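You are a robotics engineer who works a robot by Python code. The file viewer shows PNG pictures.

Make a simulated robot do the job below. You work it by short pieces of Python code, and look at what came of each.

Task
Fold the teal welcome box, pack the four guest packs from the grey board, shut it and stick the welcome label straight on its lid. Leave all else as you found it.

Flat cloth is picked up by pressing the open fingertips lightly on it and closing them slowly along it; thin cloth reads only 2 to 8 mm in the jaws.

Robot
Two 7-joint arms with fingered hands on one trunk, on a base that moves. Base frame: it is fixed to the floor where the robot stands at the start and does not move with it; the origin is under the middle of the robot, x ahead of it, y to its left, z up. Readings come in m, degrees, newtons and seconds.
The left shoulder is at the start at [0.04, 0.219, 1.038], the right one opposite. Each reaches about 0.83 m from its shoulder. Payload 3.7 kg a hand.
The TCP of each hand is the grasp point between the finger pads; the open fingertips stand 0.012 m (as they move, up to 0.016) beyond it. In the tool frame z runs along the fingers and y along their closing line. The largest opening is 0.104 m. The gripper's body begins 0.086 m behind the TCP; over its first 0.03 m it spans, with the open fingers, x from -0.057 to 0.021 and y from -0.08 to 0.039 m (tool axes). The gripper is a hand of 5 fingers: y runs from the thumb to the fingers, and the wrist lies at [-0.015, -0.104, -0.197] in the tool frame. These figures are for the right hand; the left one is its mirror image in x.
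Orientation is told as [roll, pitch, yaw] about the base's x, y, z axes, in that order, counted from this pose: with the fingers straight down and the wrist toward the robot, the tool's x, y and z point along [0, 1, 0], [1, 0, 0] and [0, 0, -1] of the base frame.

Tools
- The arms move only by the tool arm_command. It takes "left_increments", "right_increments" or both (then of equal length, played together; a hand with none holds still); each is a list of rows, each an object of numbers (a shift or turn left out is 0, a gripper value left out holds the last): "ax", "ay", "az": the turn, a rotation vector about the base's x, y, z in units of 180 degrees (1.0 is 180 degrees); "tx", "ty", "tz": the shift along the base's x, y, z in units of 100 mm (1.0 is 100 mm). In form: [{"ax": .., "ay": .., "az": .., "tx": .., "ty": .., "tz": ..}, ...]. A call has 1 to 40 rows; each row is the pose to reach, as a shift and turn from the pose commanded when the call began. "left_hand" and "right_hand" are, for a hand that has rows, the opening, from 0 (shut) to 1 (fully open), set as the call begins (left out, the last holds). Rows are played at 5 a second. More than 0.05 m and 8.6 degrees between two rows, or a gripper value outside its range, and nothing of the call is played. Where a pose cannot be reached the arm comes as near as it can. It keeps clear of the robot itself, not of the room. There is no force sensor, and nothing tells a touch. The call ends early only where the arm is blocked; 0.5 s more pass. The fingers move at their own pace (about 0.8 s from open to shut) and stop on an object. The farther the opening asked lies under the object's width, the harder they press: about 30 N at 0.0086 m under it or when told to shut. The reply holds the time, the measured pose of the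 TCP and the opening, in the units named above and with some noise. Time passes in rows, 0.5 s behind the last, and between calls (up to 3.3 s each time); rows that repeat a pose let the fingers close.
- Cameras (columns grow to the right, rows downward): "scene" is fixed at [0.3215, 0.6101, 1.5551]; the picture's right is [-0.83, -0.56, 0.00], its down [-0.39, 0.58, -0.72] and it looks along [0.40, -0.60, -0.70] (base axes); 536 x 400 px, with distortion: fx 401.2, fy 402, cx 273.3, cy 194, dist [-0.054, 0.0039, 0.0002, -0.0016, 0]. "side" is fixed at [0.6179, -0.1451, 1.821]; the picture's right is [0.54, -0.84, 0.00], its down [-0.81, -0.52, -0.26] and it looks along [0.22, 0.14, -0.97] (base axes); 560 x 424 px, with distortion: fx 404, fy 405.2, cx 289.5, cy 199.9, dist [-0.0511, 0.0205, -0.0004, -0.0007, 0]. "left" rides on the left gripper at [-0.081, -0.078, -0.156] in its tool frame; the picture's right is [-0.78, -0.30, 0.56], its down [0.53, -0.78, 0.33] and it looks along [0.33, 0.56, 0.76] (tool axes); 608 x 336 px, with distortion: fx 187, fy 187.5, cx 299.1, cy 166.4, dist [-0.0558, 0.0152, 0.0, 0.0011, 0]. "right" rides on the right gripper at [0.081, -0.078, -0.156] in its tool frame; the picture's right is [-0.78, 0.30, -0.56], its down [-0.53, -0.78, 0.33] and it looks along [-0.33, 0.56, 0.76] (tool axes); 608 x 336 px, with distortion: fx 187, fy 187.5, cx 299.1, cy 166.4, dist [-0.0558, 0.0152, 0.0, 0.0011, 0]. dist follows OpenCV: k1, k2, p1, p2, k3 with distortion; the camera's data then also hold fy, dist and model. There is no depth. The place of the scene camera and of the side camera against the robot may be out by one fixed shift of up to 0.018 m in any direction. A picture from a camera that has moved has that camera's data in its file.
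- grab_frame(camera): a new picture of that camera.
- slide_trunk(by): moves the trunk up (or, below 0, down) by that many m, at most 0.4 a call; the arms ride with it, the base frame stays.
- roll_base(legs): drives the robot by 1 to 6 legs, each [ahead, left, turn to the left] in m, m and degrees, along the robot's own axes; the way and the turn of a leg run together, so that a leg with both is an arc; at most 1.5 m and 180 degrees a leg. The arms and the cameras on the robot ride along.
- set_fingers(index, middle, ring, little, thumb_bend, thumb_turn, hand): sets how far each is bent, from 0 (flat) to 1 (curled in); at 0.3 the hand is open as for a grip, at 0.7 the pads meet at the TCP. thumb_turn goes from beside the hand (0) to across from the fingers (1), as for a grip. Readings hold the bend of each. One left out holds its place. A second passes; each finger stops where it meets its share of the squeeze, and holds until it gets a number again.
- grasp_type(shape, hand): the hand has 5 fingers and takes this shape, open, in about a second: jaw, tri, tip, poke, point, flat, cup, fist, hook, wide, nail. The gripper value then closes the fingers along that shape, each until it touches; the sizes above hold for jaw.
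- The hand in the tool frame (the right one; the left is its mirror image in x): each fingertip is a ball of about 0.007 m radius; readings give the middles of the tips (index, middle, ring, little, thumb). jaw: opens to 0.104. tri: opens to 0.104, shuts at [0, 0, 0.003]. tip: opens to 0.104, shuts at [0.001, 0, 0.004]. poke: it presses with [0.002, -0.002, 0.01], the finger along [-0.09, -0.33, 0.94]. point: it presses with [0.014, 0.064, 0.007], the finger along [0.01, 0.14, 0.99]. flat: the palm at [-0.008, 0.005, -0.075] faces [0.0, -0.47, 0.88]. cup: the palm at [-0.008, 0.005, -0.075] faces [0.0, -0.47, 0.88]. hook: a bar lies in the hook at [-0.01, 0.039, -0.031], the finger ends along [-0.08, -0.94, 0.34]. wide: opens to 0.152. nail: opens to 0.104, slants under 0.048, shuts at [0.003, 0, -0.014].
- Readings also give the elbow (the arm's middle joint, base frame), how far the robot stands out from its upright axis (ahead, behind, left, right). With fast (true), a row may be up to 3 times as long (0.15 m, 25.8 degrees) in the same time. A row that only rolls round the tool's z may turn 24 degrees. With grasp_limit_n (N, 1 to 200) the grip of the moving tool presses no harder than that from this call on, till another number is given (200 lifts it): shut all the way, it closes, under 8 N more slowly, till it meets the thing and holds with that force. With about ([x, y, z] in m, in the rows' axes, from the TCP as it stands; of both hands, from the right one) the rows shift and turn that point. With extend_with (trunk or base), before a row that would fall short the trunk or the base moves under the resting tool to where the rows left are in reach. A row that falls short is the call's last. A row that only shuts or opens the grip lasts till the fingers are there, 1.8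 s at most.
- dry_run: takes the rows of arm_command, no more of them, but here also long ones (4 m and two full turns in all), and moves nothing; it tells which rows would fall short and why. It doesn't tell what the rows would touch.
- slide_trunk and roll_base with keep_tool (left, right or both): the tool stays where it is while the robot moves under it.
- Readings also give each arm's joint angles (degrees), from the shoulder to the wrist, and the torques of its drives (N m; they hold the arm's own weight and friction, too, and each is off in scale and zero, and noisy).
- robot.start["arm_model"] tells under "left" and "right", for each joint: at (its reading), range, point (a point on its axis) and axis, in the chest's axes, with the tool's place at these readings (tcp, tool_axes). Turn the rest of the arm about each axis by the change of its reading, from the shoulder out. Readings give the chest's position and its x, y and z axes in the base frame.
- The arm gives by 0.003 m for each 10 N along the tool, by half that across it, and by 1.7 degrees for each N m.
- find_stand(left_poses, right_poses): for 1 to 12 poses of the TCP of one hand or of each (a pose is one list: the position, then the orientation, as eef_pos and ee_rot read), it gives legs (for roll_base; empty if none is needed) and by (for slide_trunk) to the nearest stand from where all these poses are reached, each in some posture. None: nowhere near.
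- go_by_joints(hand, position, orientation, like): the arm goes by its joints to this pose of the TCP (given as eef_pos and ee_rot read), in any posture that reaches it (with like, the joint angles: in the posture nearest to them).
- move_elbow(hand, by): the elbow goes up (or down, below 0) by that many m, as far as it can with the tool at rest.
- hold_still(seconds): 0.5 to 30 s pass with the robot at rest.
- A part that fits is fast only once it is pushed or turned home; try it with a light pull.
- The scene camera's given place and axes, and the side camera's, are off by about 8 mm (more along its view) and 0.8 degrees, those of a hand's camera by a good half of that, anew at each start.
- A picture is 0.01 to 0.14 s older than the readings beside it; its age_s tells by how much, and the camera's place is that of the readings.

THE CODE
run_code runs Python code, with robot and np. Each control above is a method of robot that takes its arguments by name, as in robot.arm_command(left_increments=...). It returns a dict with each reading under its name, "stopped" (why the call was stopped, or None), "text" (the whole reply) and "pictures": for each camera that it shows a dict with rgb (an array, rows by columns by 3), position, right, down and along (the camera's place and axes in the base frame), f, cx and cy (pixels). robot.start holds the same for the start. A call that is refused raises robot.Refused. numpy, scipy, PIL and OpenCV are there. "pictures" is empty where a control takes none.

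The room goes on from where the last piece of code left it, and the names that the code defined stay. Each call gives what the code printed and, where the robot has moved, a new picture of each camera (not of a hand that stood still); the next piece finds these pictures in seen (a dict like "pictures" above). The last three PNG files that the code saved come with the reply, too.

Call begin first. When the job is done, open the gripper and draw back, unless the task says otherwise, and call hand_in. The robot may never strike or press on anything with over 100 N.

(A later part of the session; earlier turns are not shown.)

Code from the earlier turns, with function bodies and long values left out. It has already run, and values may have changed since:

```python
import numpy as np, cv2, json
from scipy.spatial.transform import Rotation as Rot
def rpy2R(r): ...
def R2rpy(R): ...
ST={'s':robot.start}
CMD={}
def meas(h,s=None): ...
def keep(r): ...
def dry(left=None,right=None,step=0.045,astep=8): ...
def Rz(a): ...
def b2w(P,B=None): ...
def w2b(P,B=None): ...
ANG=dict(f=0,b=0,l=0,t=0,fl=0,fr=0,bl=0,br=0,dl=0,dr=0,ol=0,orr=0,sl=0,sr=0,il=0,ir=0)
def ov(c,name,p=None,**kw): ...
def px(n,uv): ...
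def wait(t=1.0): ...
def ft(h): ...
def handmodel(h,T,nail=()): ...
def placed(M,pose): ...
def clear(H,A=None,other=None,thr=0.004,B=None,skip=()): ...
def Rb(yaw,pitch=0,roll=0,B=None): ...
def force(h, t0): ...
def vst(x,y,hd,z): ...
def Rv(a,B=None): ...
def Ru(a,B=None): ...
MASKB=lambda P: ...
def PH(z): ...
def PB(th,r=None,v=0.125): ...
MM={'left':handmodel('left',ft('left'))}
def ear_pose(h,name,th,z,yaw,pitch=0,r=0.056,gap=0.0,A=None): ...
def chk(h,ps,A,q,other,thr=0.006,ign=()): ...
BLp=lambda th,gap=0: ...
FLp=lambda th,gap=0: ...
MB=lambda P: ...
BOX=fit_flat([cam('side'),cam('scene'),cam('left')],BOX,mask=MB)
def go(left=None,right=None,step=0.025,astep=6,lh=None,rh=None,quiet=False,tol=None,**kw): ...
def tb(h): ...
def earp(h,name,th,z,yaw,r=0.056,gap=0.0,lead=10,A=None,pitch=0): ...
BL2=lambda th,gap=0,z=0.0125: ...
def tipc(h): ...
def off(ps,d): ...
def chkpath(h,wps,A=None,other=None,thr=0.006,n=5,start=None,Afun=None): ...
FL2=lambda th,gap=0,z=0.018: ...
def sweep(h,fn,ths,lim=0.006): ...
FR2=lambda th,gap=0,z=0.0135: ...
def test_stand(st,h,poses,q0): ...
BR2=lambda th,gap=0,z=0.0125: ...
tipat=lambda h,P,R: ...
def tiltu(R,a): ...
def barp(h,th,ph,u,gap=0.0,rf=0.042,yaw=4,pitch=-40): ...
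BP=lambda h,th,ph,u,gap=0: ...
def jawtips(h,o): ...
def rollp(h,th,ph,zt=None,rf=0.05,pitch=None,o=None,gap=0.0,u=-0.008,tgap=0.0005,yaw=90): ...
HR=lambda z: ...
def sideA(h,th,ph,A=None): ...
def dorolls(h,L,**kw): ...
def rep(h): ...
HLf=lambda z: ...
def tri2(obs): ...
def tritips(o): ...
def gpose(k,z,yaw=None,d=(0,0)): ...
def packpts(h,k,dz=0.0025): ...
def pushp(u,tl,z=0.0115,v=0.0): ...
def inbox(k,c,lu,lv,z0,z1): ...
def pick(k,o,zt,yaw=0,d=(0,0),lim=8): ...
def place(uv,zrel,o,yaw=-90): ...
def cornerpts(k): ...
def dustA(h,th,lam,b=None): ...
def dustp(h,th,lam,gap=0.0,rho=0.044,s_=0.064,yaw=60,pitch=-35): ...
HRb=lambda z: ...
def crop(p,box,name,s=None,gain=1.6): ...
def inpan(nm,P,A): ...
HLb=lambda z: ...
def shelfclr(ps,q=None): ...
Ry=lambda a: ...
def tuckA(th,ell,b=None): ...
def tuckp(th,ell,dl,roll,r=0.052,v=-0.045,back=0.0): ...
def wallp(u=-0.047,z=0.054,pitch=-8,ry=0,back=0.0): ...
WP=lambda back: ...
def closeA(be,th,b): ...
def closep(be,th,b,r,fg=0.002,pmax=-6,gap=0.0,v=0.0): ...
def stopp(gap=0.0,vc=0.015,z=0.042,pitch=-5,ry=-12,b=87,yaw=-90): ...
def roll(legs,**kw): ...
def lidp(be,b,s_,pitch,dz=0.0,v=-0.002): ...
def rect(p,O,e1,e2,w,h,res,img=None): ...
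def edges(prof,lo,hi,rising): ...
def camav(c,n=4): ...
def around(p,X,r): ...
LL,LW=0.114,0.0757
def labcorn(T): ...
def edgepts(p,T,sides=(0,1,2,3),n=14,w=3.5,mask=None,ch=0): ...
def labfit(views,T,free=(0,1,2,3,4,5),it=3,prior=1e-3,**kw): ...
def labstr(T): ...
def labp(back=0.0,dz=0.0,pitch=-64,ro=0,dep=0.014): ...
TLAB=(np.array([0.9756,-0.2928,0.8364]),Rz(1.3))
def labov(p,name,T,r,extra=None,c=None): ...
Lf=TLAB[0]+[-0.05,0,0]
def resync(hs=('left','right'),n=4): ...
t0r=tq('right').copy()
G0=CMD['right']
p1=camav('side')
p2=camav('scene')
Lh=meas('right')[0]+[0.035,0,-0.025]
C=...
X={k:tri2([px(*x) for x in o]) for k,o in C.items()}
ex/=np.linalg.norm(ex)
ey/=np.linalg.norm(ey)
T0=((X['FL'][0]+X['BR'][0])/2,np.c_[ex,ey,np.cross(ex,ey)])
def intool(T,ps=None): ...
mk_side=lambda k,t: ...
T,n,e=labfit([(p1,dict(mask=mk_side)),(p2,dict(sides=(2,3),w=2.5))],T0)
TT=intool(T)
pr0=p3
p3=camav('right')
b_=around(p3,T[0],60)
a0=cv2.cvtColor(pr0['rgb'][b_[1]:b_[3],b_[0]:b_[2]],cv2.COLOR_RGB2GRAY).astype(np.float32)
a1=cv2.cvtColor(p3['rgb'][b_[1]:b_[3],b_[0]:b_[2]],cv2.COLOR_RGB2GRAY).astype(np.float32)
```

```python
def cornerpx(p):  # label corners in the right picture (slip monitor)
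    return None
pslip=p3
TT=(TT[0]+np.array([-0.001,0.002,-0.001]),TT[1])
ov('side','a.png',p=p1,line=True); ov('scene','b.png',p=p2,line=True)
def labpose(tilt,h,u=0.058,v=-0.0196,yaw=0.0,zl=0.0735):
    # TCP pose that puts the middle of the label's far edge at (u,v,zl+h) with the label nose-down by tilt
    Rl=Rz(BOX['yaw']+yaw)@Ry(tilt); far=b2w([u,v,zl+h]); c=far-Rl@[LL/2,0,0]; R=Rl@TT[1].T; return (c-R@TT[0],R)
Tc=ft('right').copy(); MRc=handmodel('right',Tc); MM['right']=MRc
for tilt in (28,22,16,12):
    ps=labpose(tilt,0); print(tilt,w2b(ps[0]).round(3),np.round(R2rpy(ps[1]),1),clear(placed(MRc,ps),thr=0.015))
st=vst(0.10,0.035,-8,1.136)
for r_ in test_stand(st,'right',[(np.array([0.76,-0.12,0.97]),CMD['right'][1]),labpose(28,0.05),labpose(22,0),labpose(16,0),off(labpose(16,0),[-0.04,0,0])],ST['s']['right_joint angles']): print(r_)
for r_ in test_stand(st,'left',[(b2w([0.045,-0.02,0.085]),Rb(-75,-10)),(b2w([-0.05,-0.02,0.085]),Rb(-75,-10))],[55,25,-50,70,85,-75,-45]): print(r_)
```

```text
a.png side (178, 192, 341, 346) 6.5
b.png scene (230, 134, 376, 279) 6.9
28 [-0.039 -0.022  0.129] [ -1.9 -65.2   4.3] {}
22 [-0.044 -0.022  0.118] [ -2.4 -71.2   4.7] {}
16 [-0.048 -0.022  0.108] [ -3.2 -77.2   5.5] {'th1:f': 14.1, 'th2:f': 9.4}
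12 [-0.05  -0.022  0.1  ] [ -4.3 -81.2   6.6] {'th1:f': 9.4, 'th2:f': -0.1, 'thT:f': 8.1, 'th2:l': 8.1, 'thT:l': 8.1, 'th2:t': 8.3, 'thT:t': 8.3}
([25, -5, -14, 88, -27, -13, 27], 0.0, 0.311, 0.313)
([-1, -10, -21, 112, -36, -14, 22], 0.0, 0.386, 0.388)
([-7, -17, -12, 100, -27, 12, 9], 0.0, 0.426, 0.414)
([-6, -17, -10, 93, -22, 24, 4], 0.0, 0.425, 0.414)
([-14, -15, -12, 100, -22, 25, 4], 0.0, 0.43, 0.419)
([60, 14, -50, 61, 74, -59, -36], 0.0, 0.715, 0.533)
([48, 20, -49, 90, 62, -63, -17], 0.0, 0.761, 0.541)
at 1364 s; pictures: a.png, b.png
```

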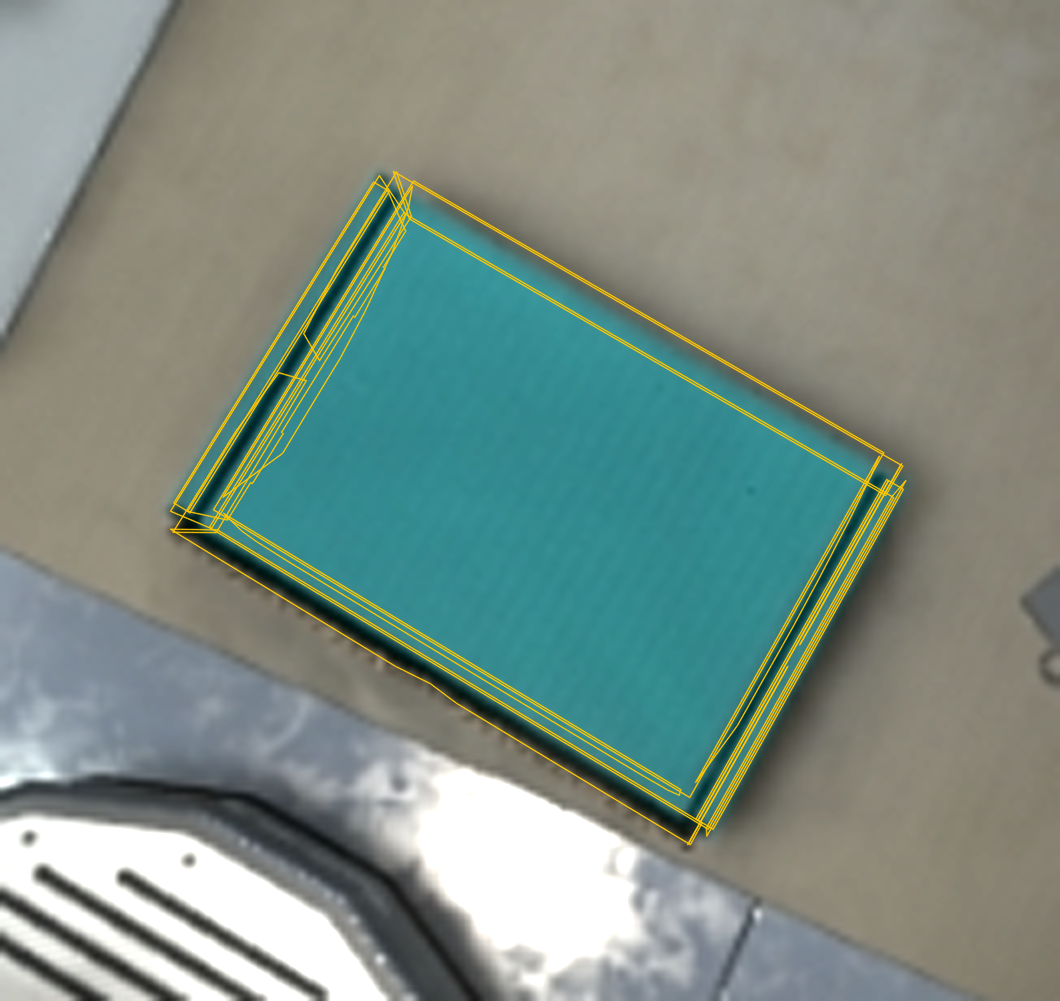

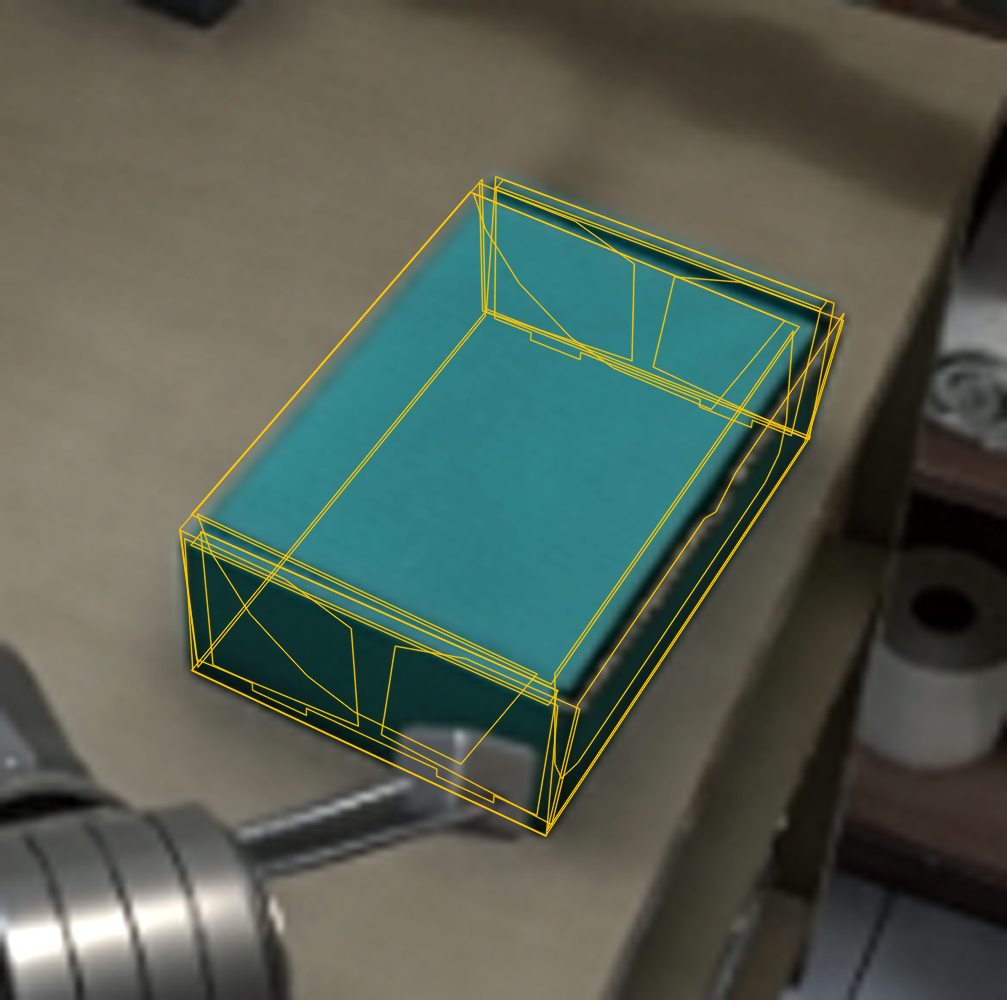

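```python
wc=[(np.array([0.86,-0.25,0.96]),CMD['right'][1]),(np.array([0.75,-0.16,0.97]),CMD['right'][1])]
chkpath('right',wc,thr=0.04)
go(right=wc,step=0.012)
def slip(name='c.png'):
    p=camav('right',3); box=(220,165,330,250); crop(p,box,name,s=8); return p
crop(pslip,(220,165,330,250),'a.png',s=8); slip('b.png');
```

```text
0 [18, 23, -2, 93, -13, -10, 36] {} ik 0.0 0.176
1 [2, 12, -4, 120, -22, -22, 31] {} ik 0.0 0.248
right [ 0.7493 -0.1591  0.9685] [ -0.5 -65.1   1.9] err mm [-0.7  0.9 -1.5] deg [-0.2 -0.1  0.1] open 0.0 
   q [1.9, 11.7, -4.2, 120.3, -23.4, -22.3, 31.9] elbow [0.2711, -0.2394, 0.827] gap 0.248
a.png (220, 165, 330, 250) 8
b.png (220, 165, 330, 250) 8
at 1369 s; pictures: scene, right, side, a.png, b.png
```

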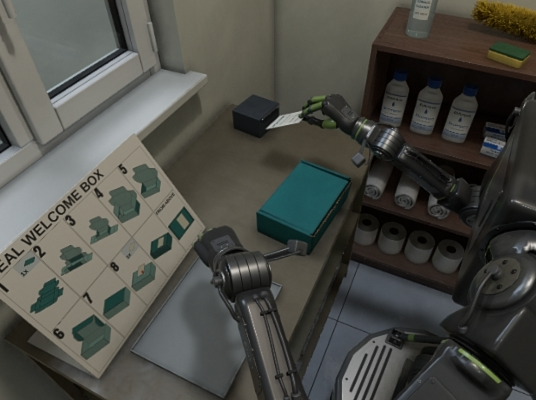

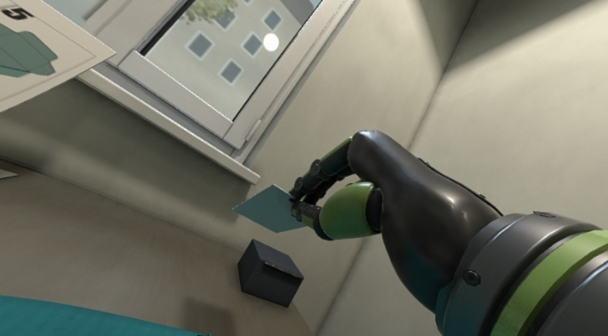

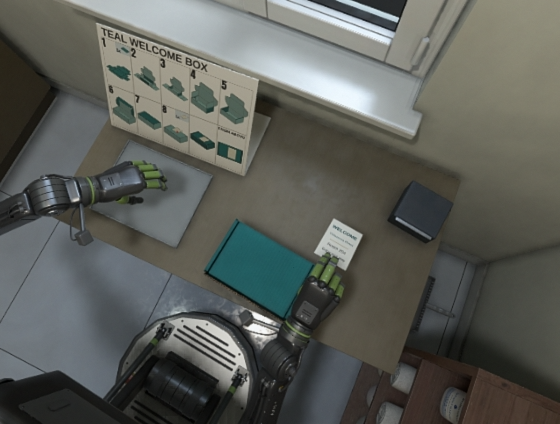

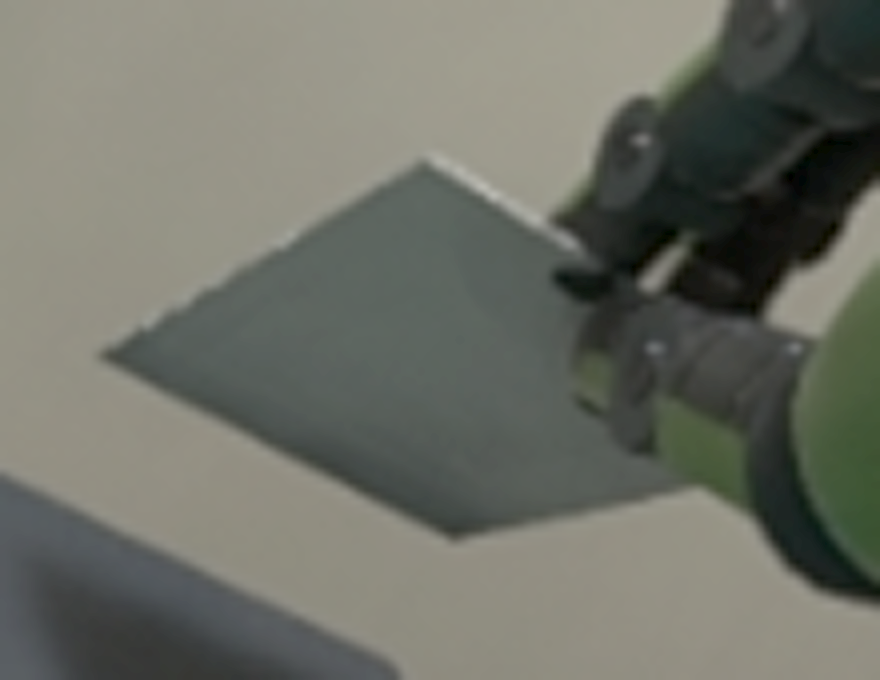

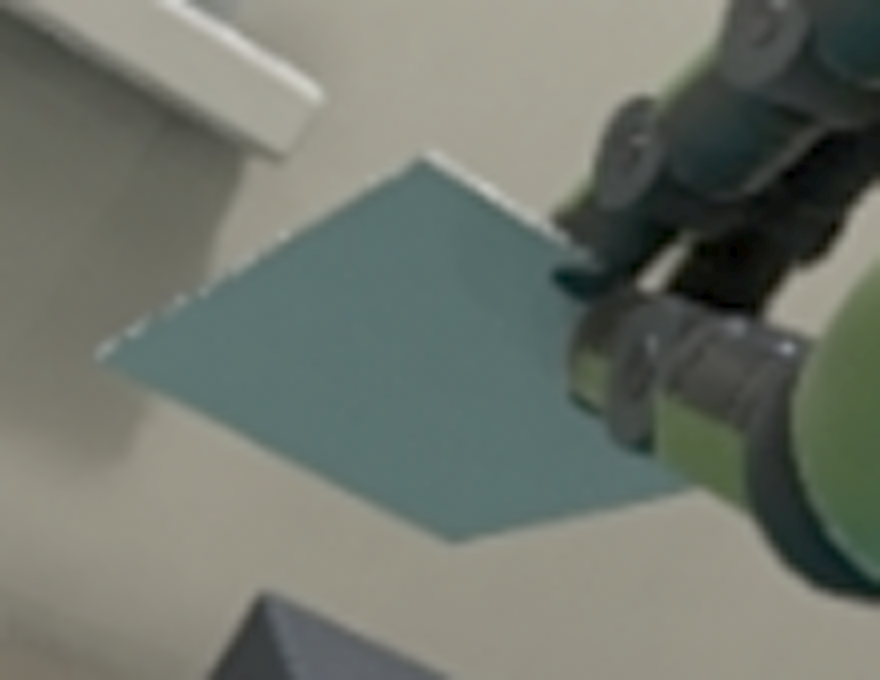

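```python
roll([[-0.082,0.028,-7.7]],keep_tool='both')
keep(robot.grasp_type(shape='poke',hand='left')); resync()
TPK=ft('left').copy(); print(TPK.round(4),ST['s']['left_bend']); MM['left']=handmodel('left',TPK)
ANG.update(closeA(-2,88,90))
wd=[labpose(26,0.06),labpose(22,0.03),labpose(20,0.012)]
chkpath('right',wd,other=placed(MM['left'],CMD['left']),thr=0.03)
dry(right=wd+[labpose(17,0),off(labpose(17,0),[-0.04,0,0])]);
```

```text
base [ 0.1014  0.0644 -4.1   ] [0.1042, 0.0632, 1.1363]
left [0.6658 0.2807 0.9015] [  0.  -15.  -30.3] err mm [1.3 1.6 0.1] deg [ 0.  -0.1 -0.1] open 0.052 
   q [39.6, 57.5, -37.0, 105.9, 60.1, -51.6, 9.5] elbow [0.3037, 0.5309, 1.0062] 
right [ 0.7495 -0.1603  0.9689] [ -0.4 -65.3   1.3] err mm [-0.5 -0.3 -1.1] deg [-0.2 -0.3 -0.4] open 0.0 
   q [21.5, 10.2, -11.4, 96.0, -19.5, -14.8, 31.6] elbow [0.255, -0.2165, 0.8528] gap 0.273
[[-0.0015 -0.0003  0.003 ]
 [ 0.009  -0.0044 -0.0469]
 [ 0.0248 -0.007  -0.0545]
 [ 0.0387 -0.0095 -0.062 ]
 [-0.0054 -0.0025 -0.0404]] [0.71, 0.93, 0.95, 0.96, 1.0, 1.0]
0 [-3, -5, -16, 117, -34, -13, 25] {} ik 0.0 0.387
1 [-8, -12, -9, 110, -37, 5, 23] {} ik 0.0 0.427
2 [-9, -15, -6, 105, -37, 14, 21] {} ik 0.0 0.443
every row is in reach
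right fingertips at the last pose, as now bent (base frame): [[0.58, -0.049, 0.875], [0.581, -0.067, 0.875], [0.512, -0.085, 0.885], [0.507, -0.098, 0.885], [0.577, -0.058, 0.866]]
at 1375 s; pictures: scene, left, side
```

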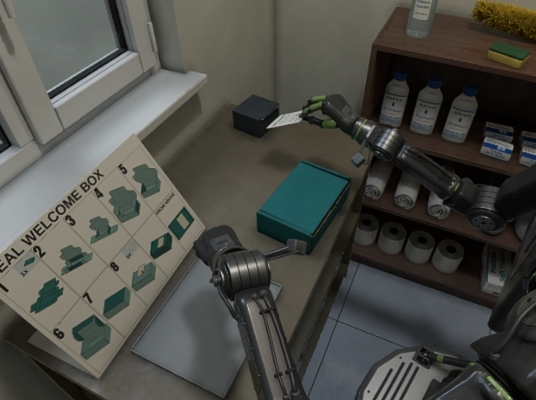

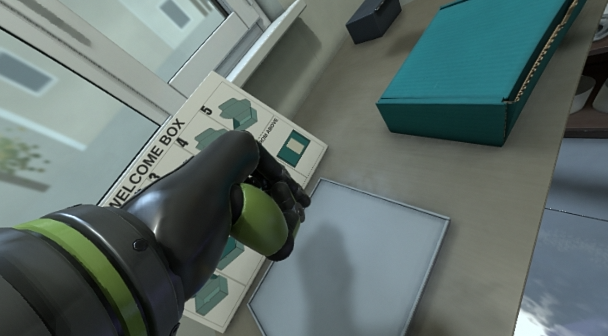

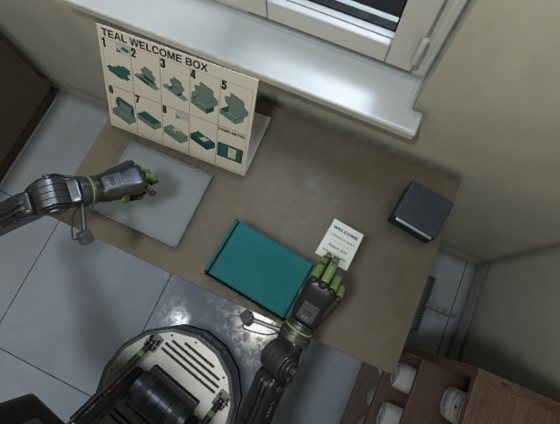

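```python
go(left=(np.array([0.68,0.30,0.93]),rpy2R([0,-15,-60])),step=0.02,quiet=True)
p1=camav('side',6); p2=camav('scene',6)
def teal(p):
    q=dict(p); im=p['rgb'].astype(float); q['rgb']=np.clip(im[...,1]+im[...,2]-2*im[...,0],0,255)[...,None]; return q
def green(p):
    q=dict(p); q['rgb']=p['rgb'][...,1:2].astype(float); return q
_LL,_LW=LL,LW
LL,LW=0.146,0.2055
Tl0=(b2w([0.001,0,0.071]),Rz(BOX['yaw'])@Ry(-2))
mR=lambda k,t:(k==1 and t<0.55) or (k==0 and t>0.85)
V1=[(green(p1),dict(sides=(0,1,3),w=2.0,mask=mR,n=20)),(teal(p1),dict(sides=(2,),w=3,n=20))]
V2=[(green(p2),dict(sides=(0,1),w=2.0,n=20)),(teal(p2),dict(sides=(2,),w=3,n=20))]
Tl,n,e=labfit(V1,Tl0,free=(0,1,5)); print('side',labstr(Tl),w2b(Tl[0]).round(4),n,e)
Tl2,n,e=labfit(V2,Tl0,free=(0,1,5)); print('scene',labstr(Tl2),w2b(Tl2[0]).round(4),n,e)
Tl3,n,e=labfit(V1+V2,Tl0,free=(0,1,2,4,5)); print('both',labstr(Tl3),w2b(Tl3[0]).round(4),n,e)
labov(p1,'a.png',Tl,70); labov(p2,'b.png',Tl,60)
LL,LW=_LL,_LW
```

```text
side (array([ 0.6616, -0.0299,  0.8354]), array([ 2.68, -2.  ,  0.  ])) [0.0001 0.0006 0.071 ] [48, 20] 0.31
scene (array([ 0.6613, -0.0295,  0.8354]), array([ 3.32, -2.  ,  0.  ])) [-0.0002  0.001   0.071 ] [40, 20] 0.48
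both (array([ 0.6617, -0.03  ,  0.8348]), array([2.87, 0.46, 0.12])) [0.0002 0.0005 0.0704] [48, 20, 40, 20] 0.26
at 1377 s; pictures: scene, left, side, a.png, b.png
```

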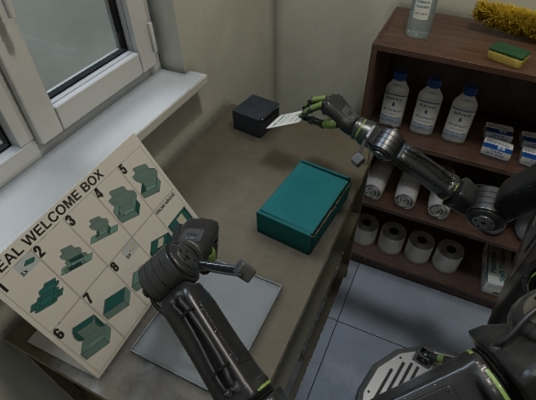

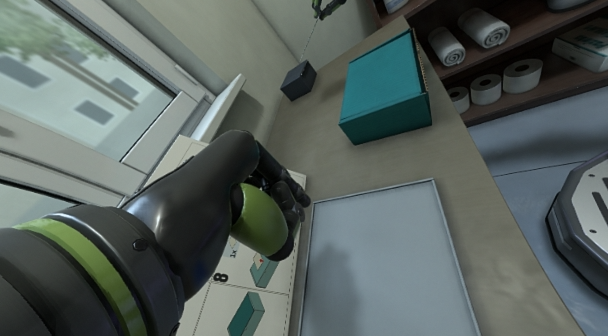

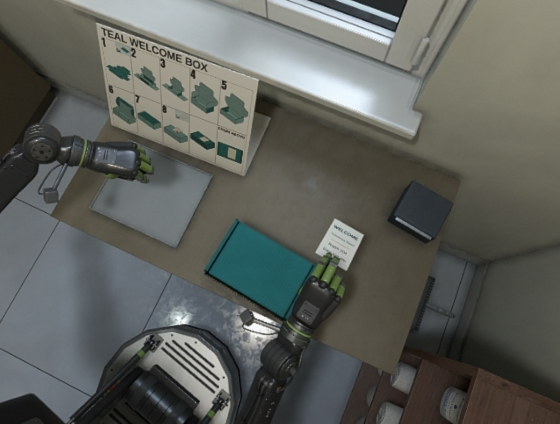

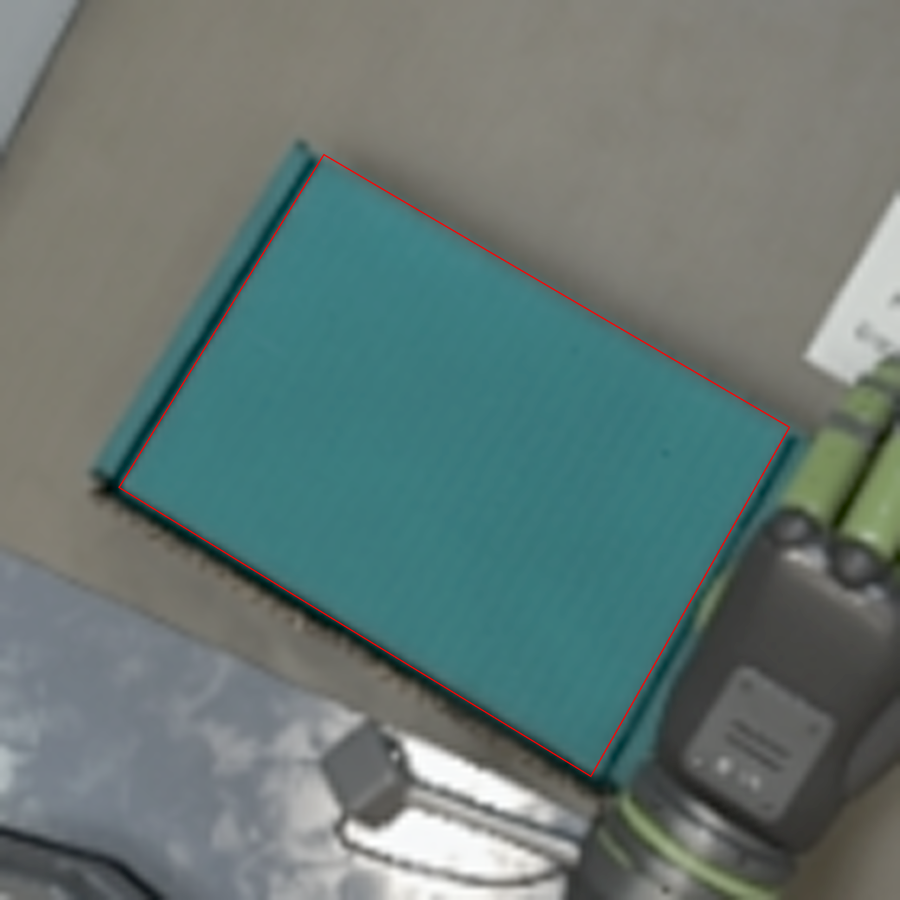

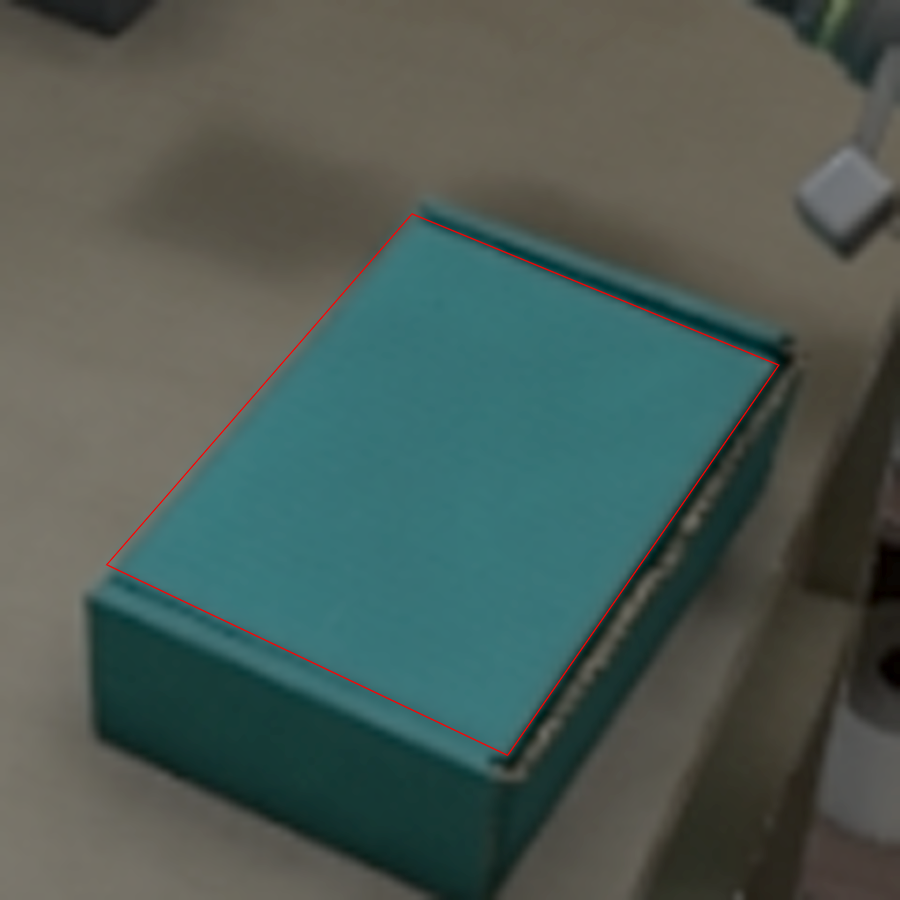

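```python
BOX['c']=np.array([0.6617,-0.030]); BOX['yaw']=2.8
go(right=[labpose(26,0.06,u=0.057),labpose(21,0.03,u=0.057)],step=0.012,astep=3); wait(1.0)
def labmeas(show_=True):
    p1=camav('side',5); p2=camav('scene',5); ps=CMD['right']; T0=(ps[0]+ps[1]@TT[0],ps[1]@TT[1])
    V=[(p1,dict(mask=lambda k,t:(k==0 and 0.15<t<0.95),n=20)),(p2,dict(sides=(1,2,3),w=2.5,n=20,mask=lambda k,t:(k==1 and t<0.4)))]
    T,n,e=labfit(V,T0,it=4); Cb=w2b(labcorn(T)); Rl=Rz(-BOX['yaw'])@T[1]
    print('corners FL FR BR BL',Cb.round(4).tolist(),'\n far mid',Cb[2:].mean(0).round(4),'ZYX',Rot.from_matrix(Rl).as_euler('ZYX',degrees=True).round(2),n,e)
    if show_: labov(p1,'a.png',T,60); labov(p2,'b.png',T,50)
    return T
T=labmeas(); TTn=intool(T); print((TTn[0]-TT[0]).round(4),np.degrees(Rot.from_matrix(TTn[1]@TT[1].T).as_rotvec()).round(2)); slip();
```

```text
right [ 0.6185 -0.0536  0.9097] [ -1.7 -71.9   3.7] err mm [ 1.4  0.3 -1.4] deg [ 0.2  0.3 -0.2] open 0.0 
   q [1.2, 12.9, -31.1, 109.0, -94.5, -27.5, 98.1] elbow [0.1462, -0.2194, 0.8251] gap 0.290
corners FL FR BR BL [[-0.0494, 0.0149, 0.1425], [-0.0447, -0.0606, 0.1464], [0.0596, -0.0564, 0.1006], [0.0549, 0.019, 0.0968]] 
 far mid [ 0.0573 -0.0187  0.0987] ZYX [ 2.26 23.65 -3.21] [61, 53] 0.08
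[-0.0011 -0.0019  0.002 ] [ 2.52  2.41 -3.97]
c.png (220, 165, 330, 250) 8
at 1382 s; pictures: scene, right, side, a.png, b.png, c.png
```

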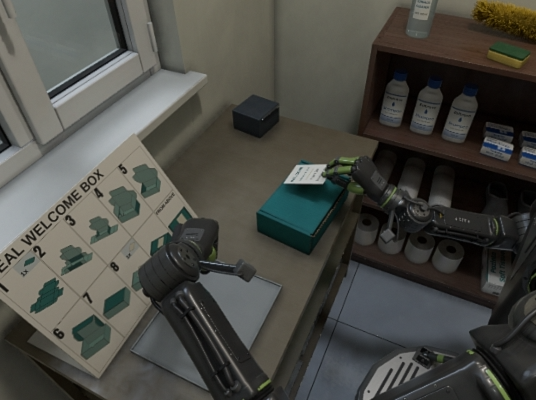

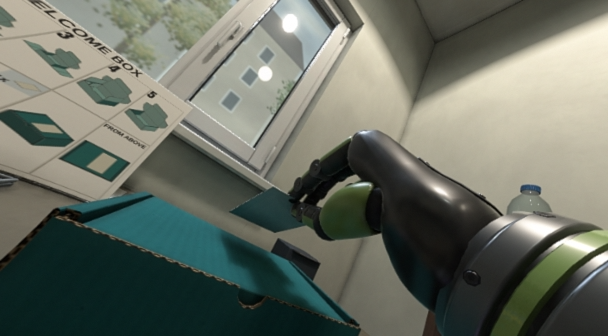

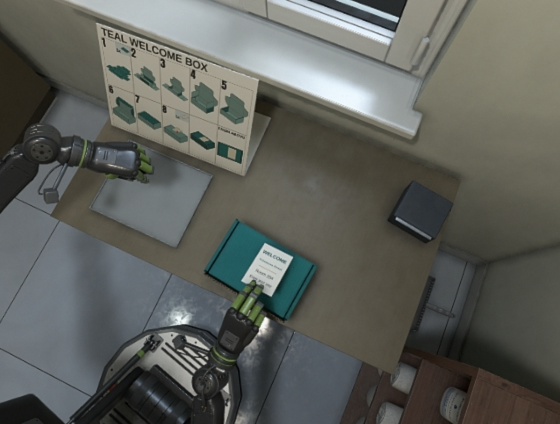

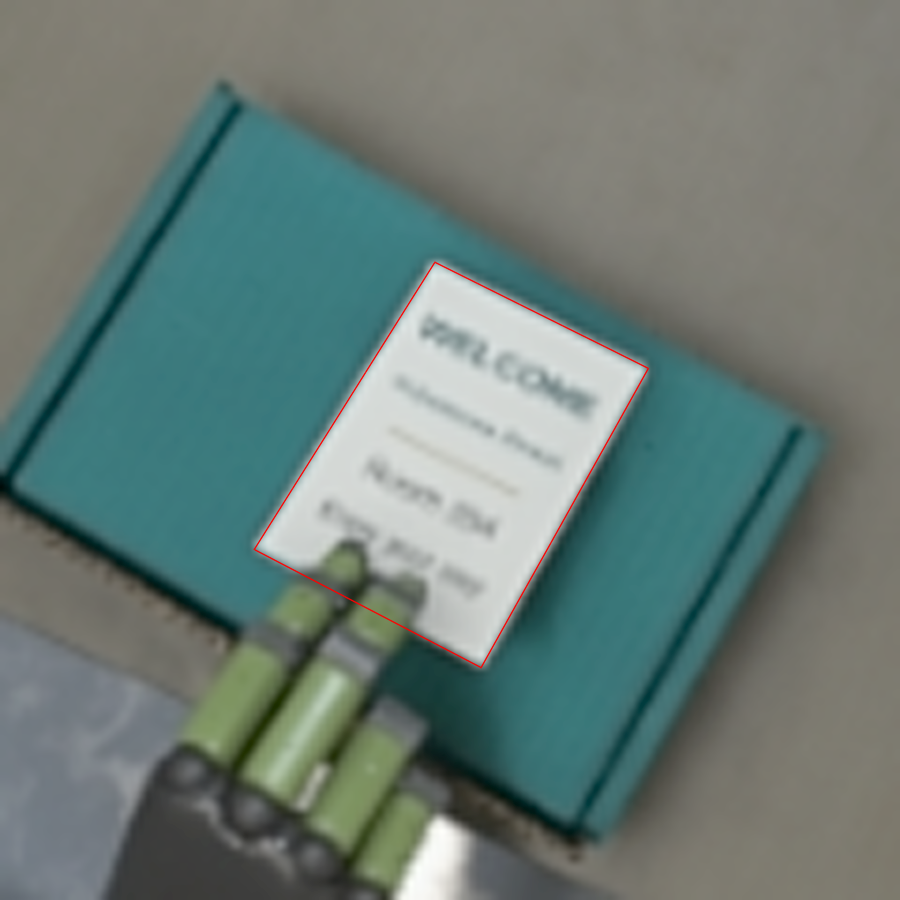

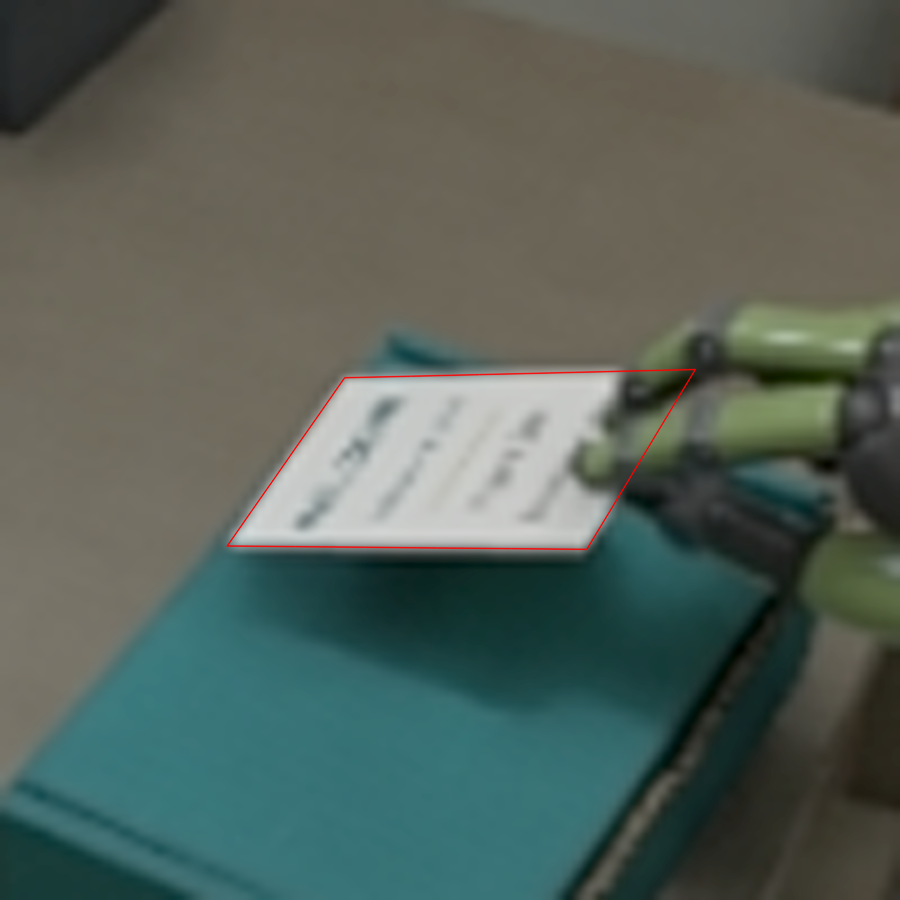

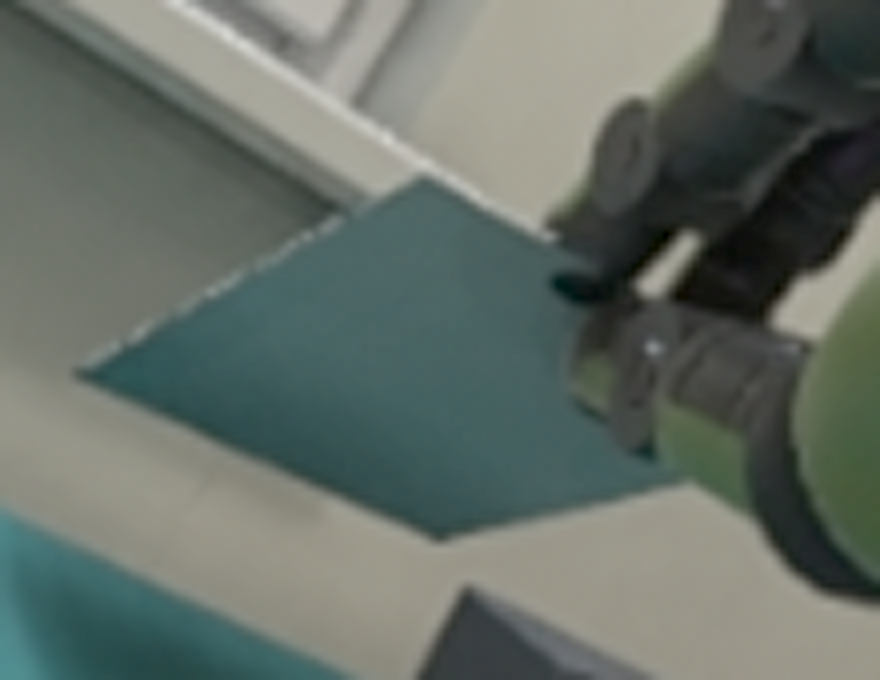

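```python
TT=TTn
ps=labpose(20,0.012,u=0.057,zl=0.072); print(np.round(R2rpy(ps[1]),1),clear(placed(MRc,ps),thr=0.02))
go(right=[labpose(21,0.025,u=0.057,zl=0.072),ps],step=0.005,astep=2); wait(0.5)
T=labmeas(); TTn=intool(T); print((TTn[0]-TT[0]).round(4),np.degrees(Rot.from_matrix(TTn[1]@TT[1].T).as_rotvec()).round(2)); slip(); print(ft('right')[[0,1,4]])
def pokep(u,v,dz=0.0,yaw=-70,pitch=-8):
    R=Rb(yaw,pitch); zl=0.072+(u-0.073)*0.03; return (b2w([u,v,zl+0.007+dz])-R@TPK[0],R)
othR=placed(MRc,labpose(18,0,u=0.057,zl=0.072))
wl_=[(b2w([0.04,0.22,0.16]),Rb(-70,-10)),pokep(0.05,0.07,0.05),pokep(0.048,-0.02,0.025),pokep(0.048,-0.02,0.0),pokep(0.01,-0.02,0.0)]
chkpath('left',wl_,other=othR,thr=0.01)
```

```text
[  9.8 -75.5 -10.6] {}
right [ 0.6136 -0.0522  0.8874] [  9.9 -75.3 -10.8] err mm [-0.3 -1.1 -2.4] deg [ 0.1  0.2 -0.1] open 0.0 
   q [2.8, 14.0, -37.3, 102.2, -106.1, -39.6, 112.3] elbow [0.1495, -0.2256, 0.8298] gap 0.284
corners FL FR BR BL [[-0.0518, 0.0167, 0.1226], [-0.0513, -0.059, 0.1233], [0.0558, -0.0588, 0.0844], [0.0554, 0.0169, 0.0837]] 
 far mid [ 0.0556 -0.0209  0.084 ] ZYX [ 0.12 19.96 -0.61] [61, 53] 0.09
[-0.0015 -0.0003 -0.0013] [-0.06  0.18 -0.63]
c.png (220, 165, 330, 250) 8
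[[ 0.0091  0.0023  0.0039]
 [-0.0101  0.0031  0.0039]
 [-0.0008 -0.0062  0.0029]]
0 [60, 38, -44, 79, 88, -70, -38] {} ik 0.0 
1 [65, 18, -53, 67, 76, -64, -29] {} ik 0.0 
2 [66, 5, -57, 54, 72, -58, -28] {} ik 0.0 
3 [64, 4, -57, 52, 72, -56, -31] {'idxT:l': 0.1, 'idx2:l': 9.8} ik 0.0 
4 [61, 9, -59, 66, 67, -56, -20] {'idx2:l': 9.9, 'idxT:l': 0.2, 'HAND th1:idxT': 28.7, 'HAND th2:idxT': 22.4} ik 0.0
at 1385 s; pictures: scene, right, side, a.png, b.png, c.png
```

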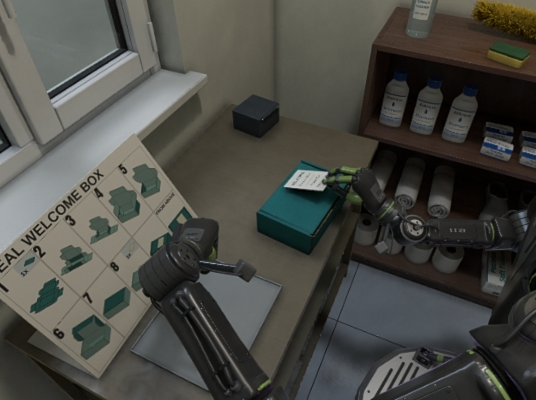

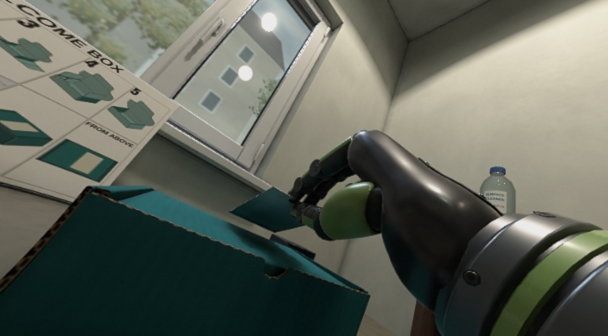

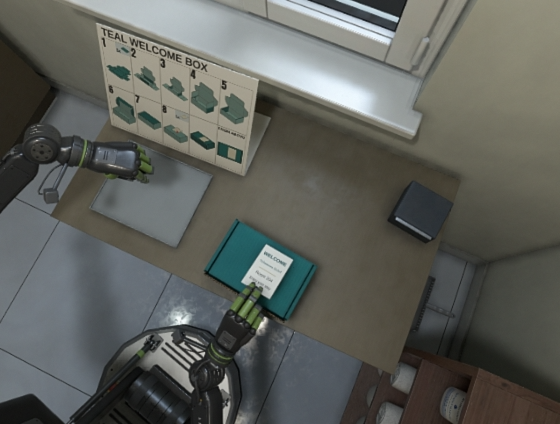

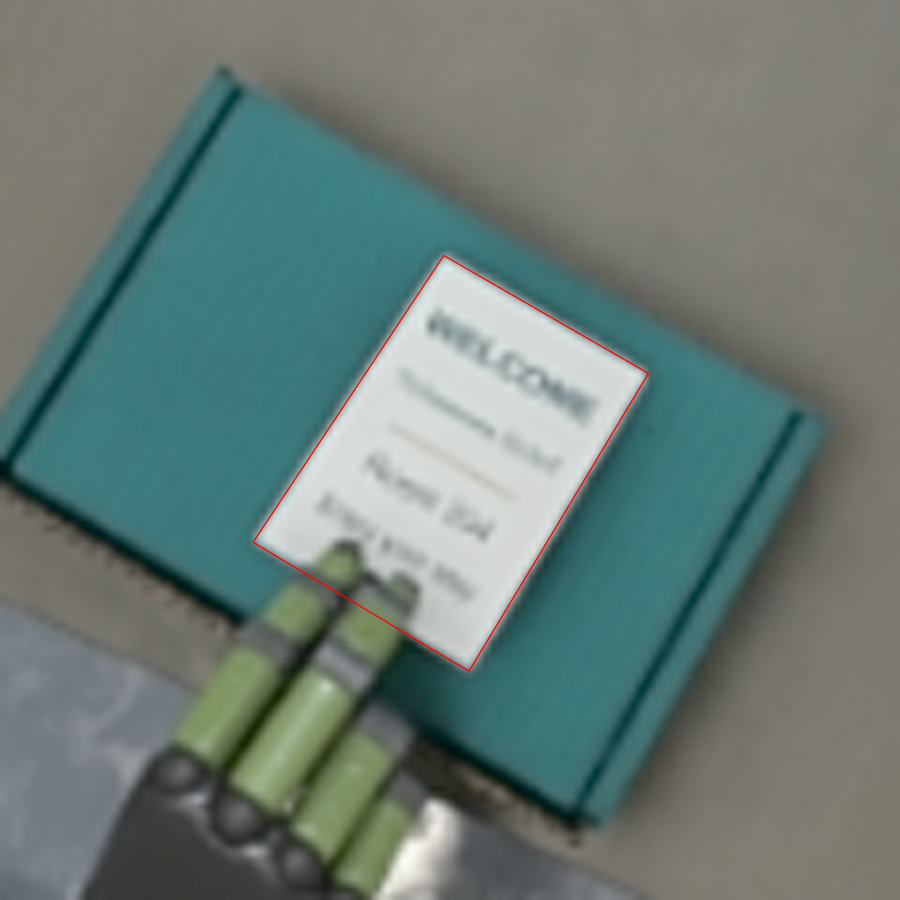

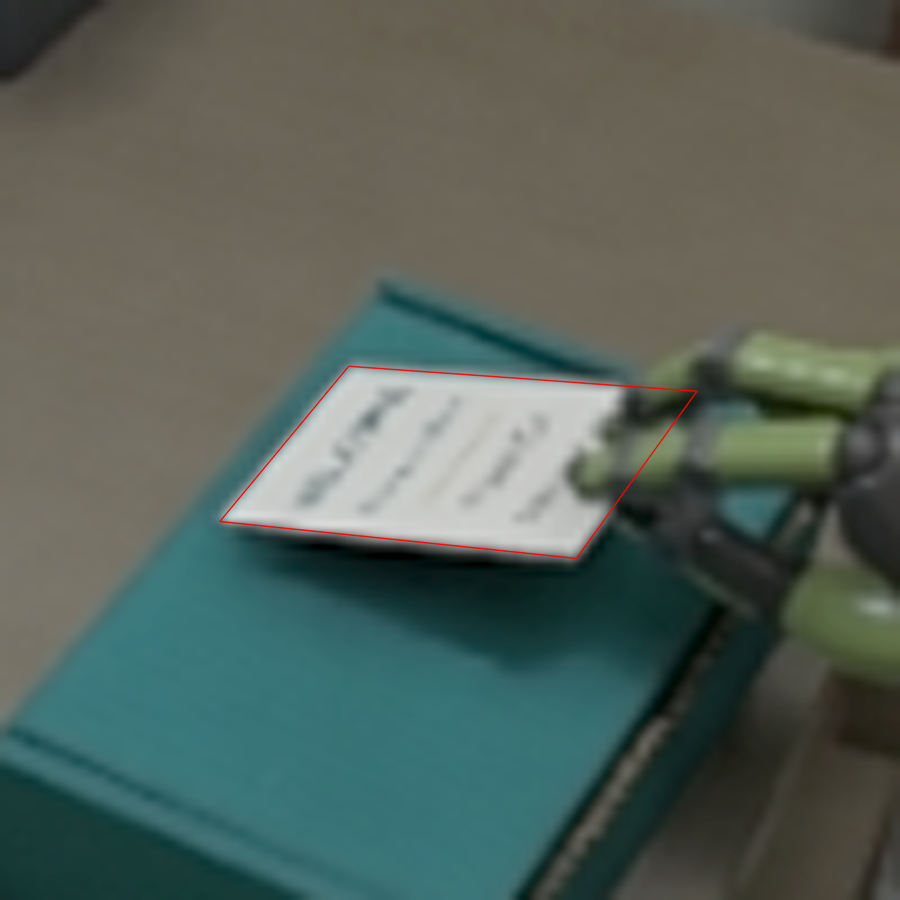

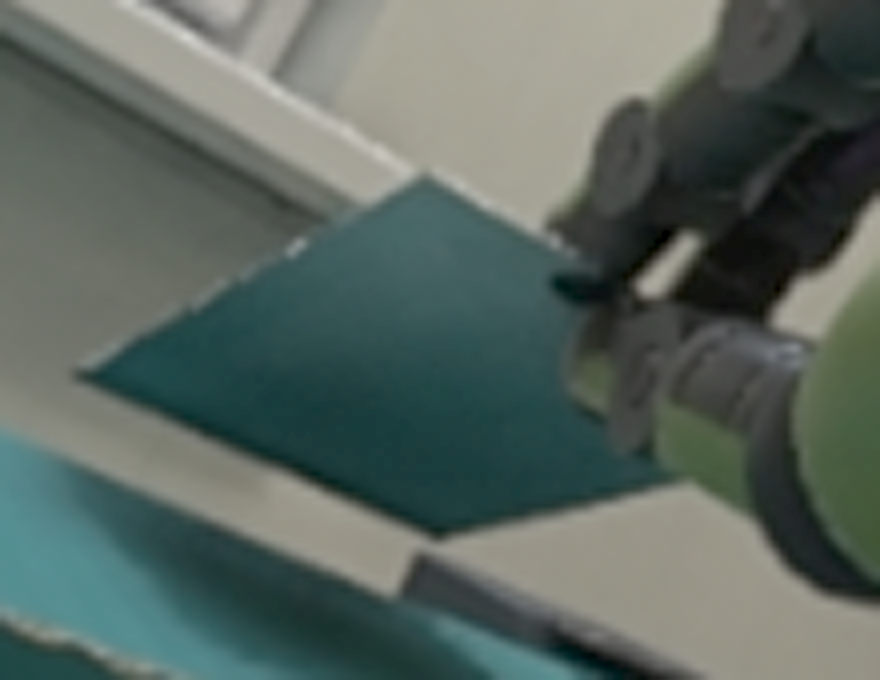

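```python
TT=TTn
ps=labpose(18,0.004,u=0.057,zl=0.072); print(np.round(R2rpy(ps[1]),1),clear(placed(MRc,ps),thr=0.02))
go(right=[labpose(19,0.009,u=0.057,zl=0.072),ps],step=0.003,astep=1); wait(0.5)
T=labmeas(); TTn=intool(T); print((TTn[0]-TT[0]).round(4),np.degrees(Rot.from_matrix(TTn[1]@TT[1].T).as_rotvec()).round(2))
p=camav('right',3); crop(p,(180,160,340,280),'c.png',s=6)
```

```text
[ 14.4 -77.2 -15.4] {'th1:f': 19.5, 'th2:f': 16.2}
right [ 0.6143 -0.0519  0.8759] [ 14.9 -77.2 -15.7] err mm [ 0.4 -2.3 -2.3] deg [ 0.1 -0.   0.2] open 0.0 
   q [4.1, 15.0, -39.8, 98.3, -110.6, -44.2, 118.9] elbow [0.161, -0.2278, 0.8268] gap 0.279
corners FL FR BR BL [[-0.0518, 0.0175, 0.1125], [-0.0515, -0.0582, 0.112], [0.0569, -0.0576, 0.0769], [0.0566, 0.0181, 0.0773]] 
 far mid [ 0.0568 -0.0197  0.0771] ZYX [ 0.35 17.96  0.35] [61, 53] 0.09
[-0.0004  0.001  -0.0004] [0.   0.31 0.28]
c.png (180, 160, 340, 280) 6
at 1387 s; pictures: scene, right, side, a.png, b.png, c.png
```

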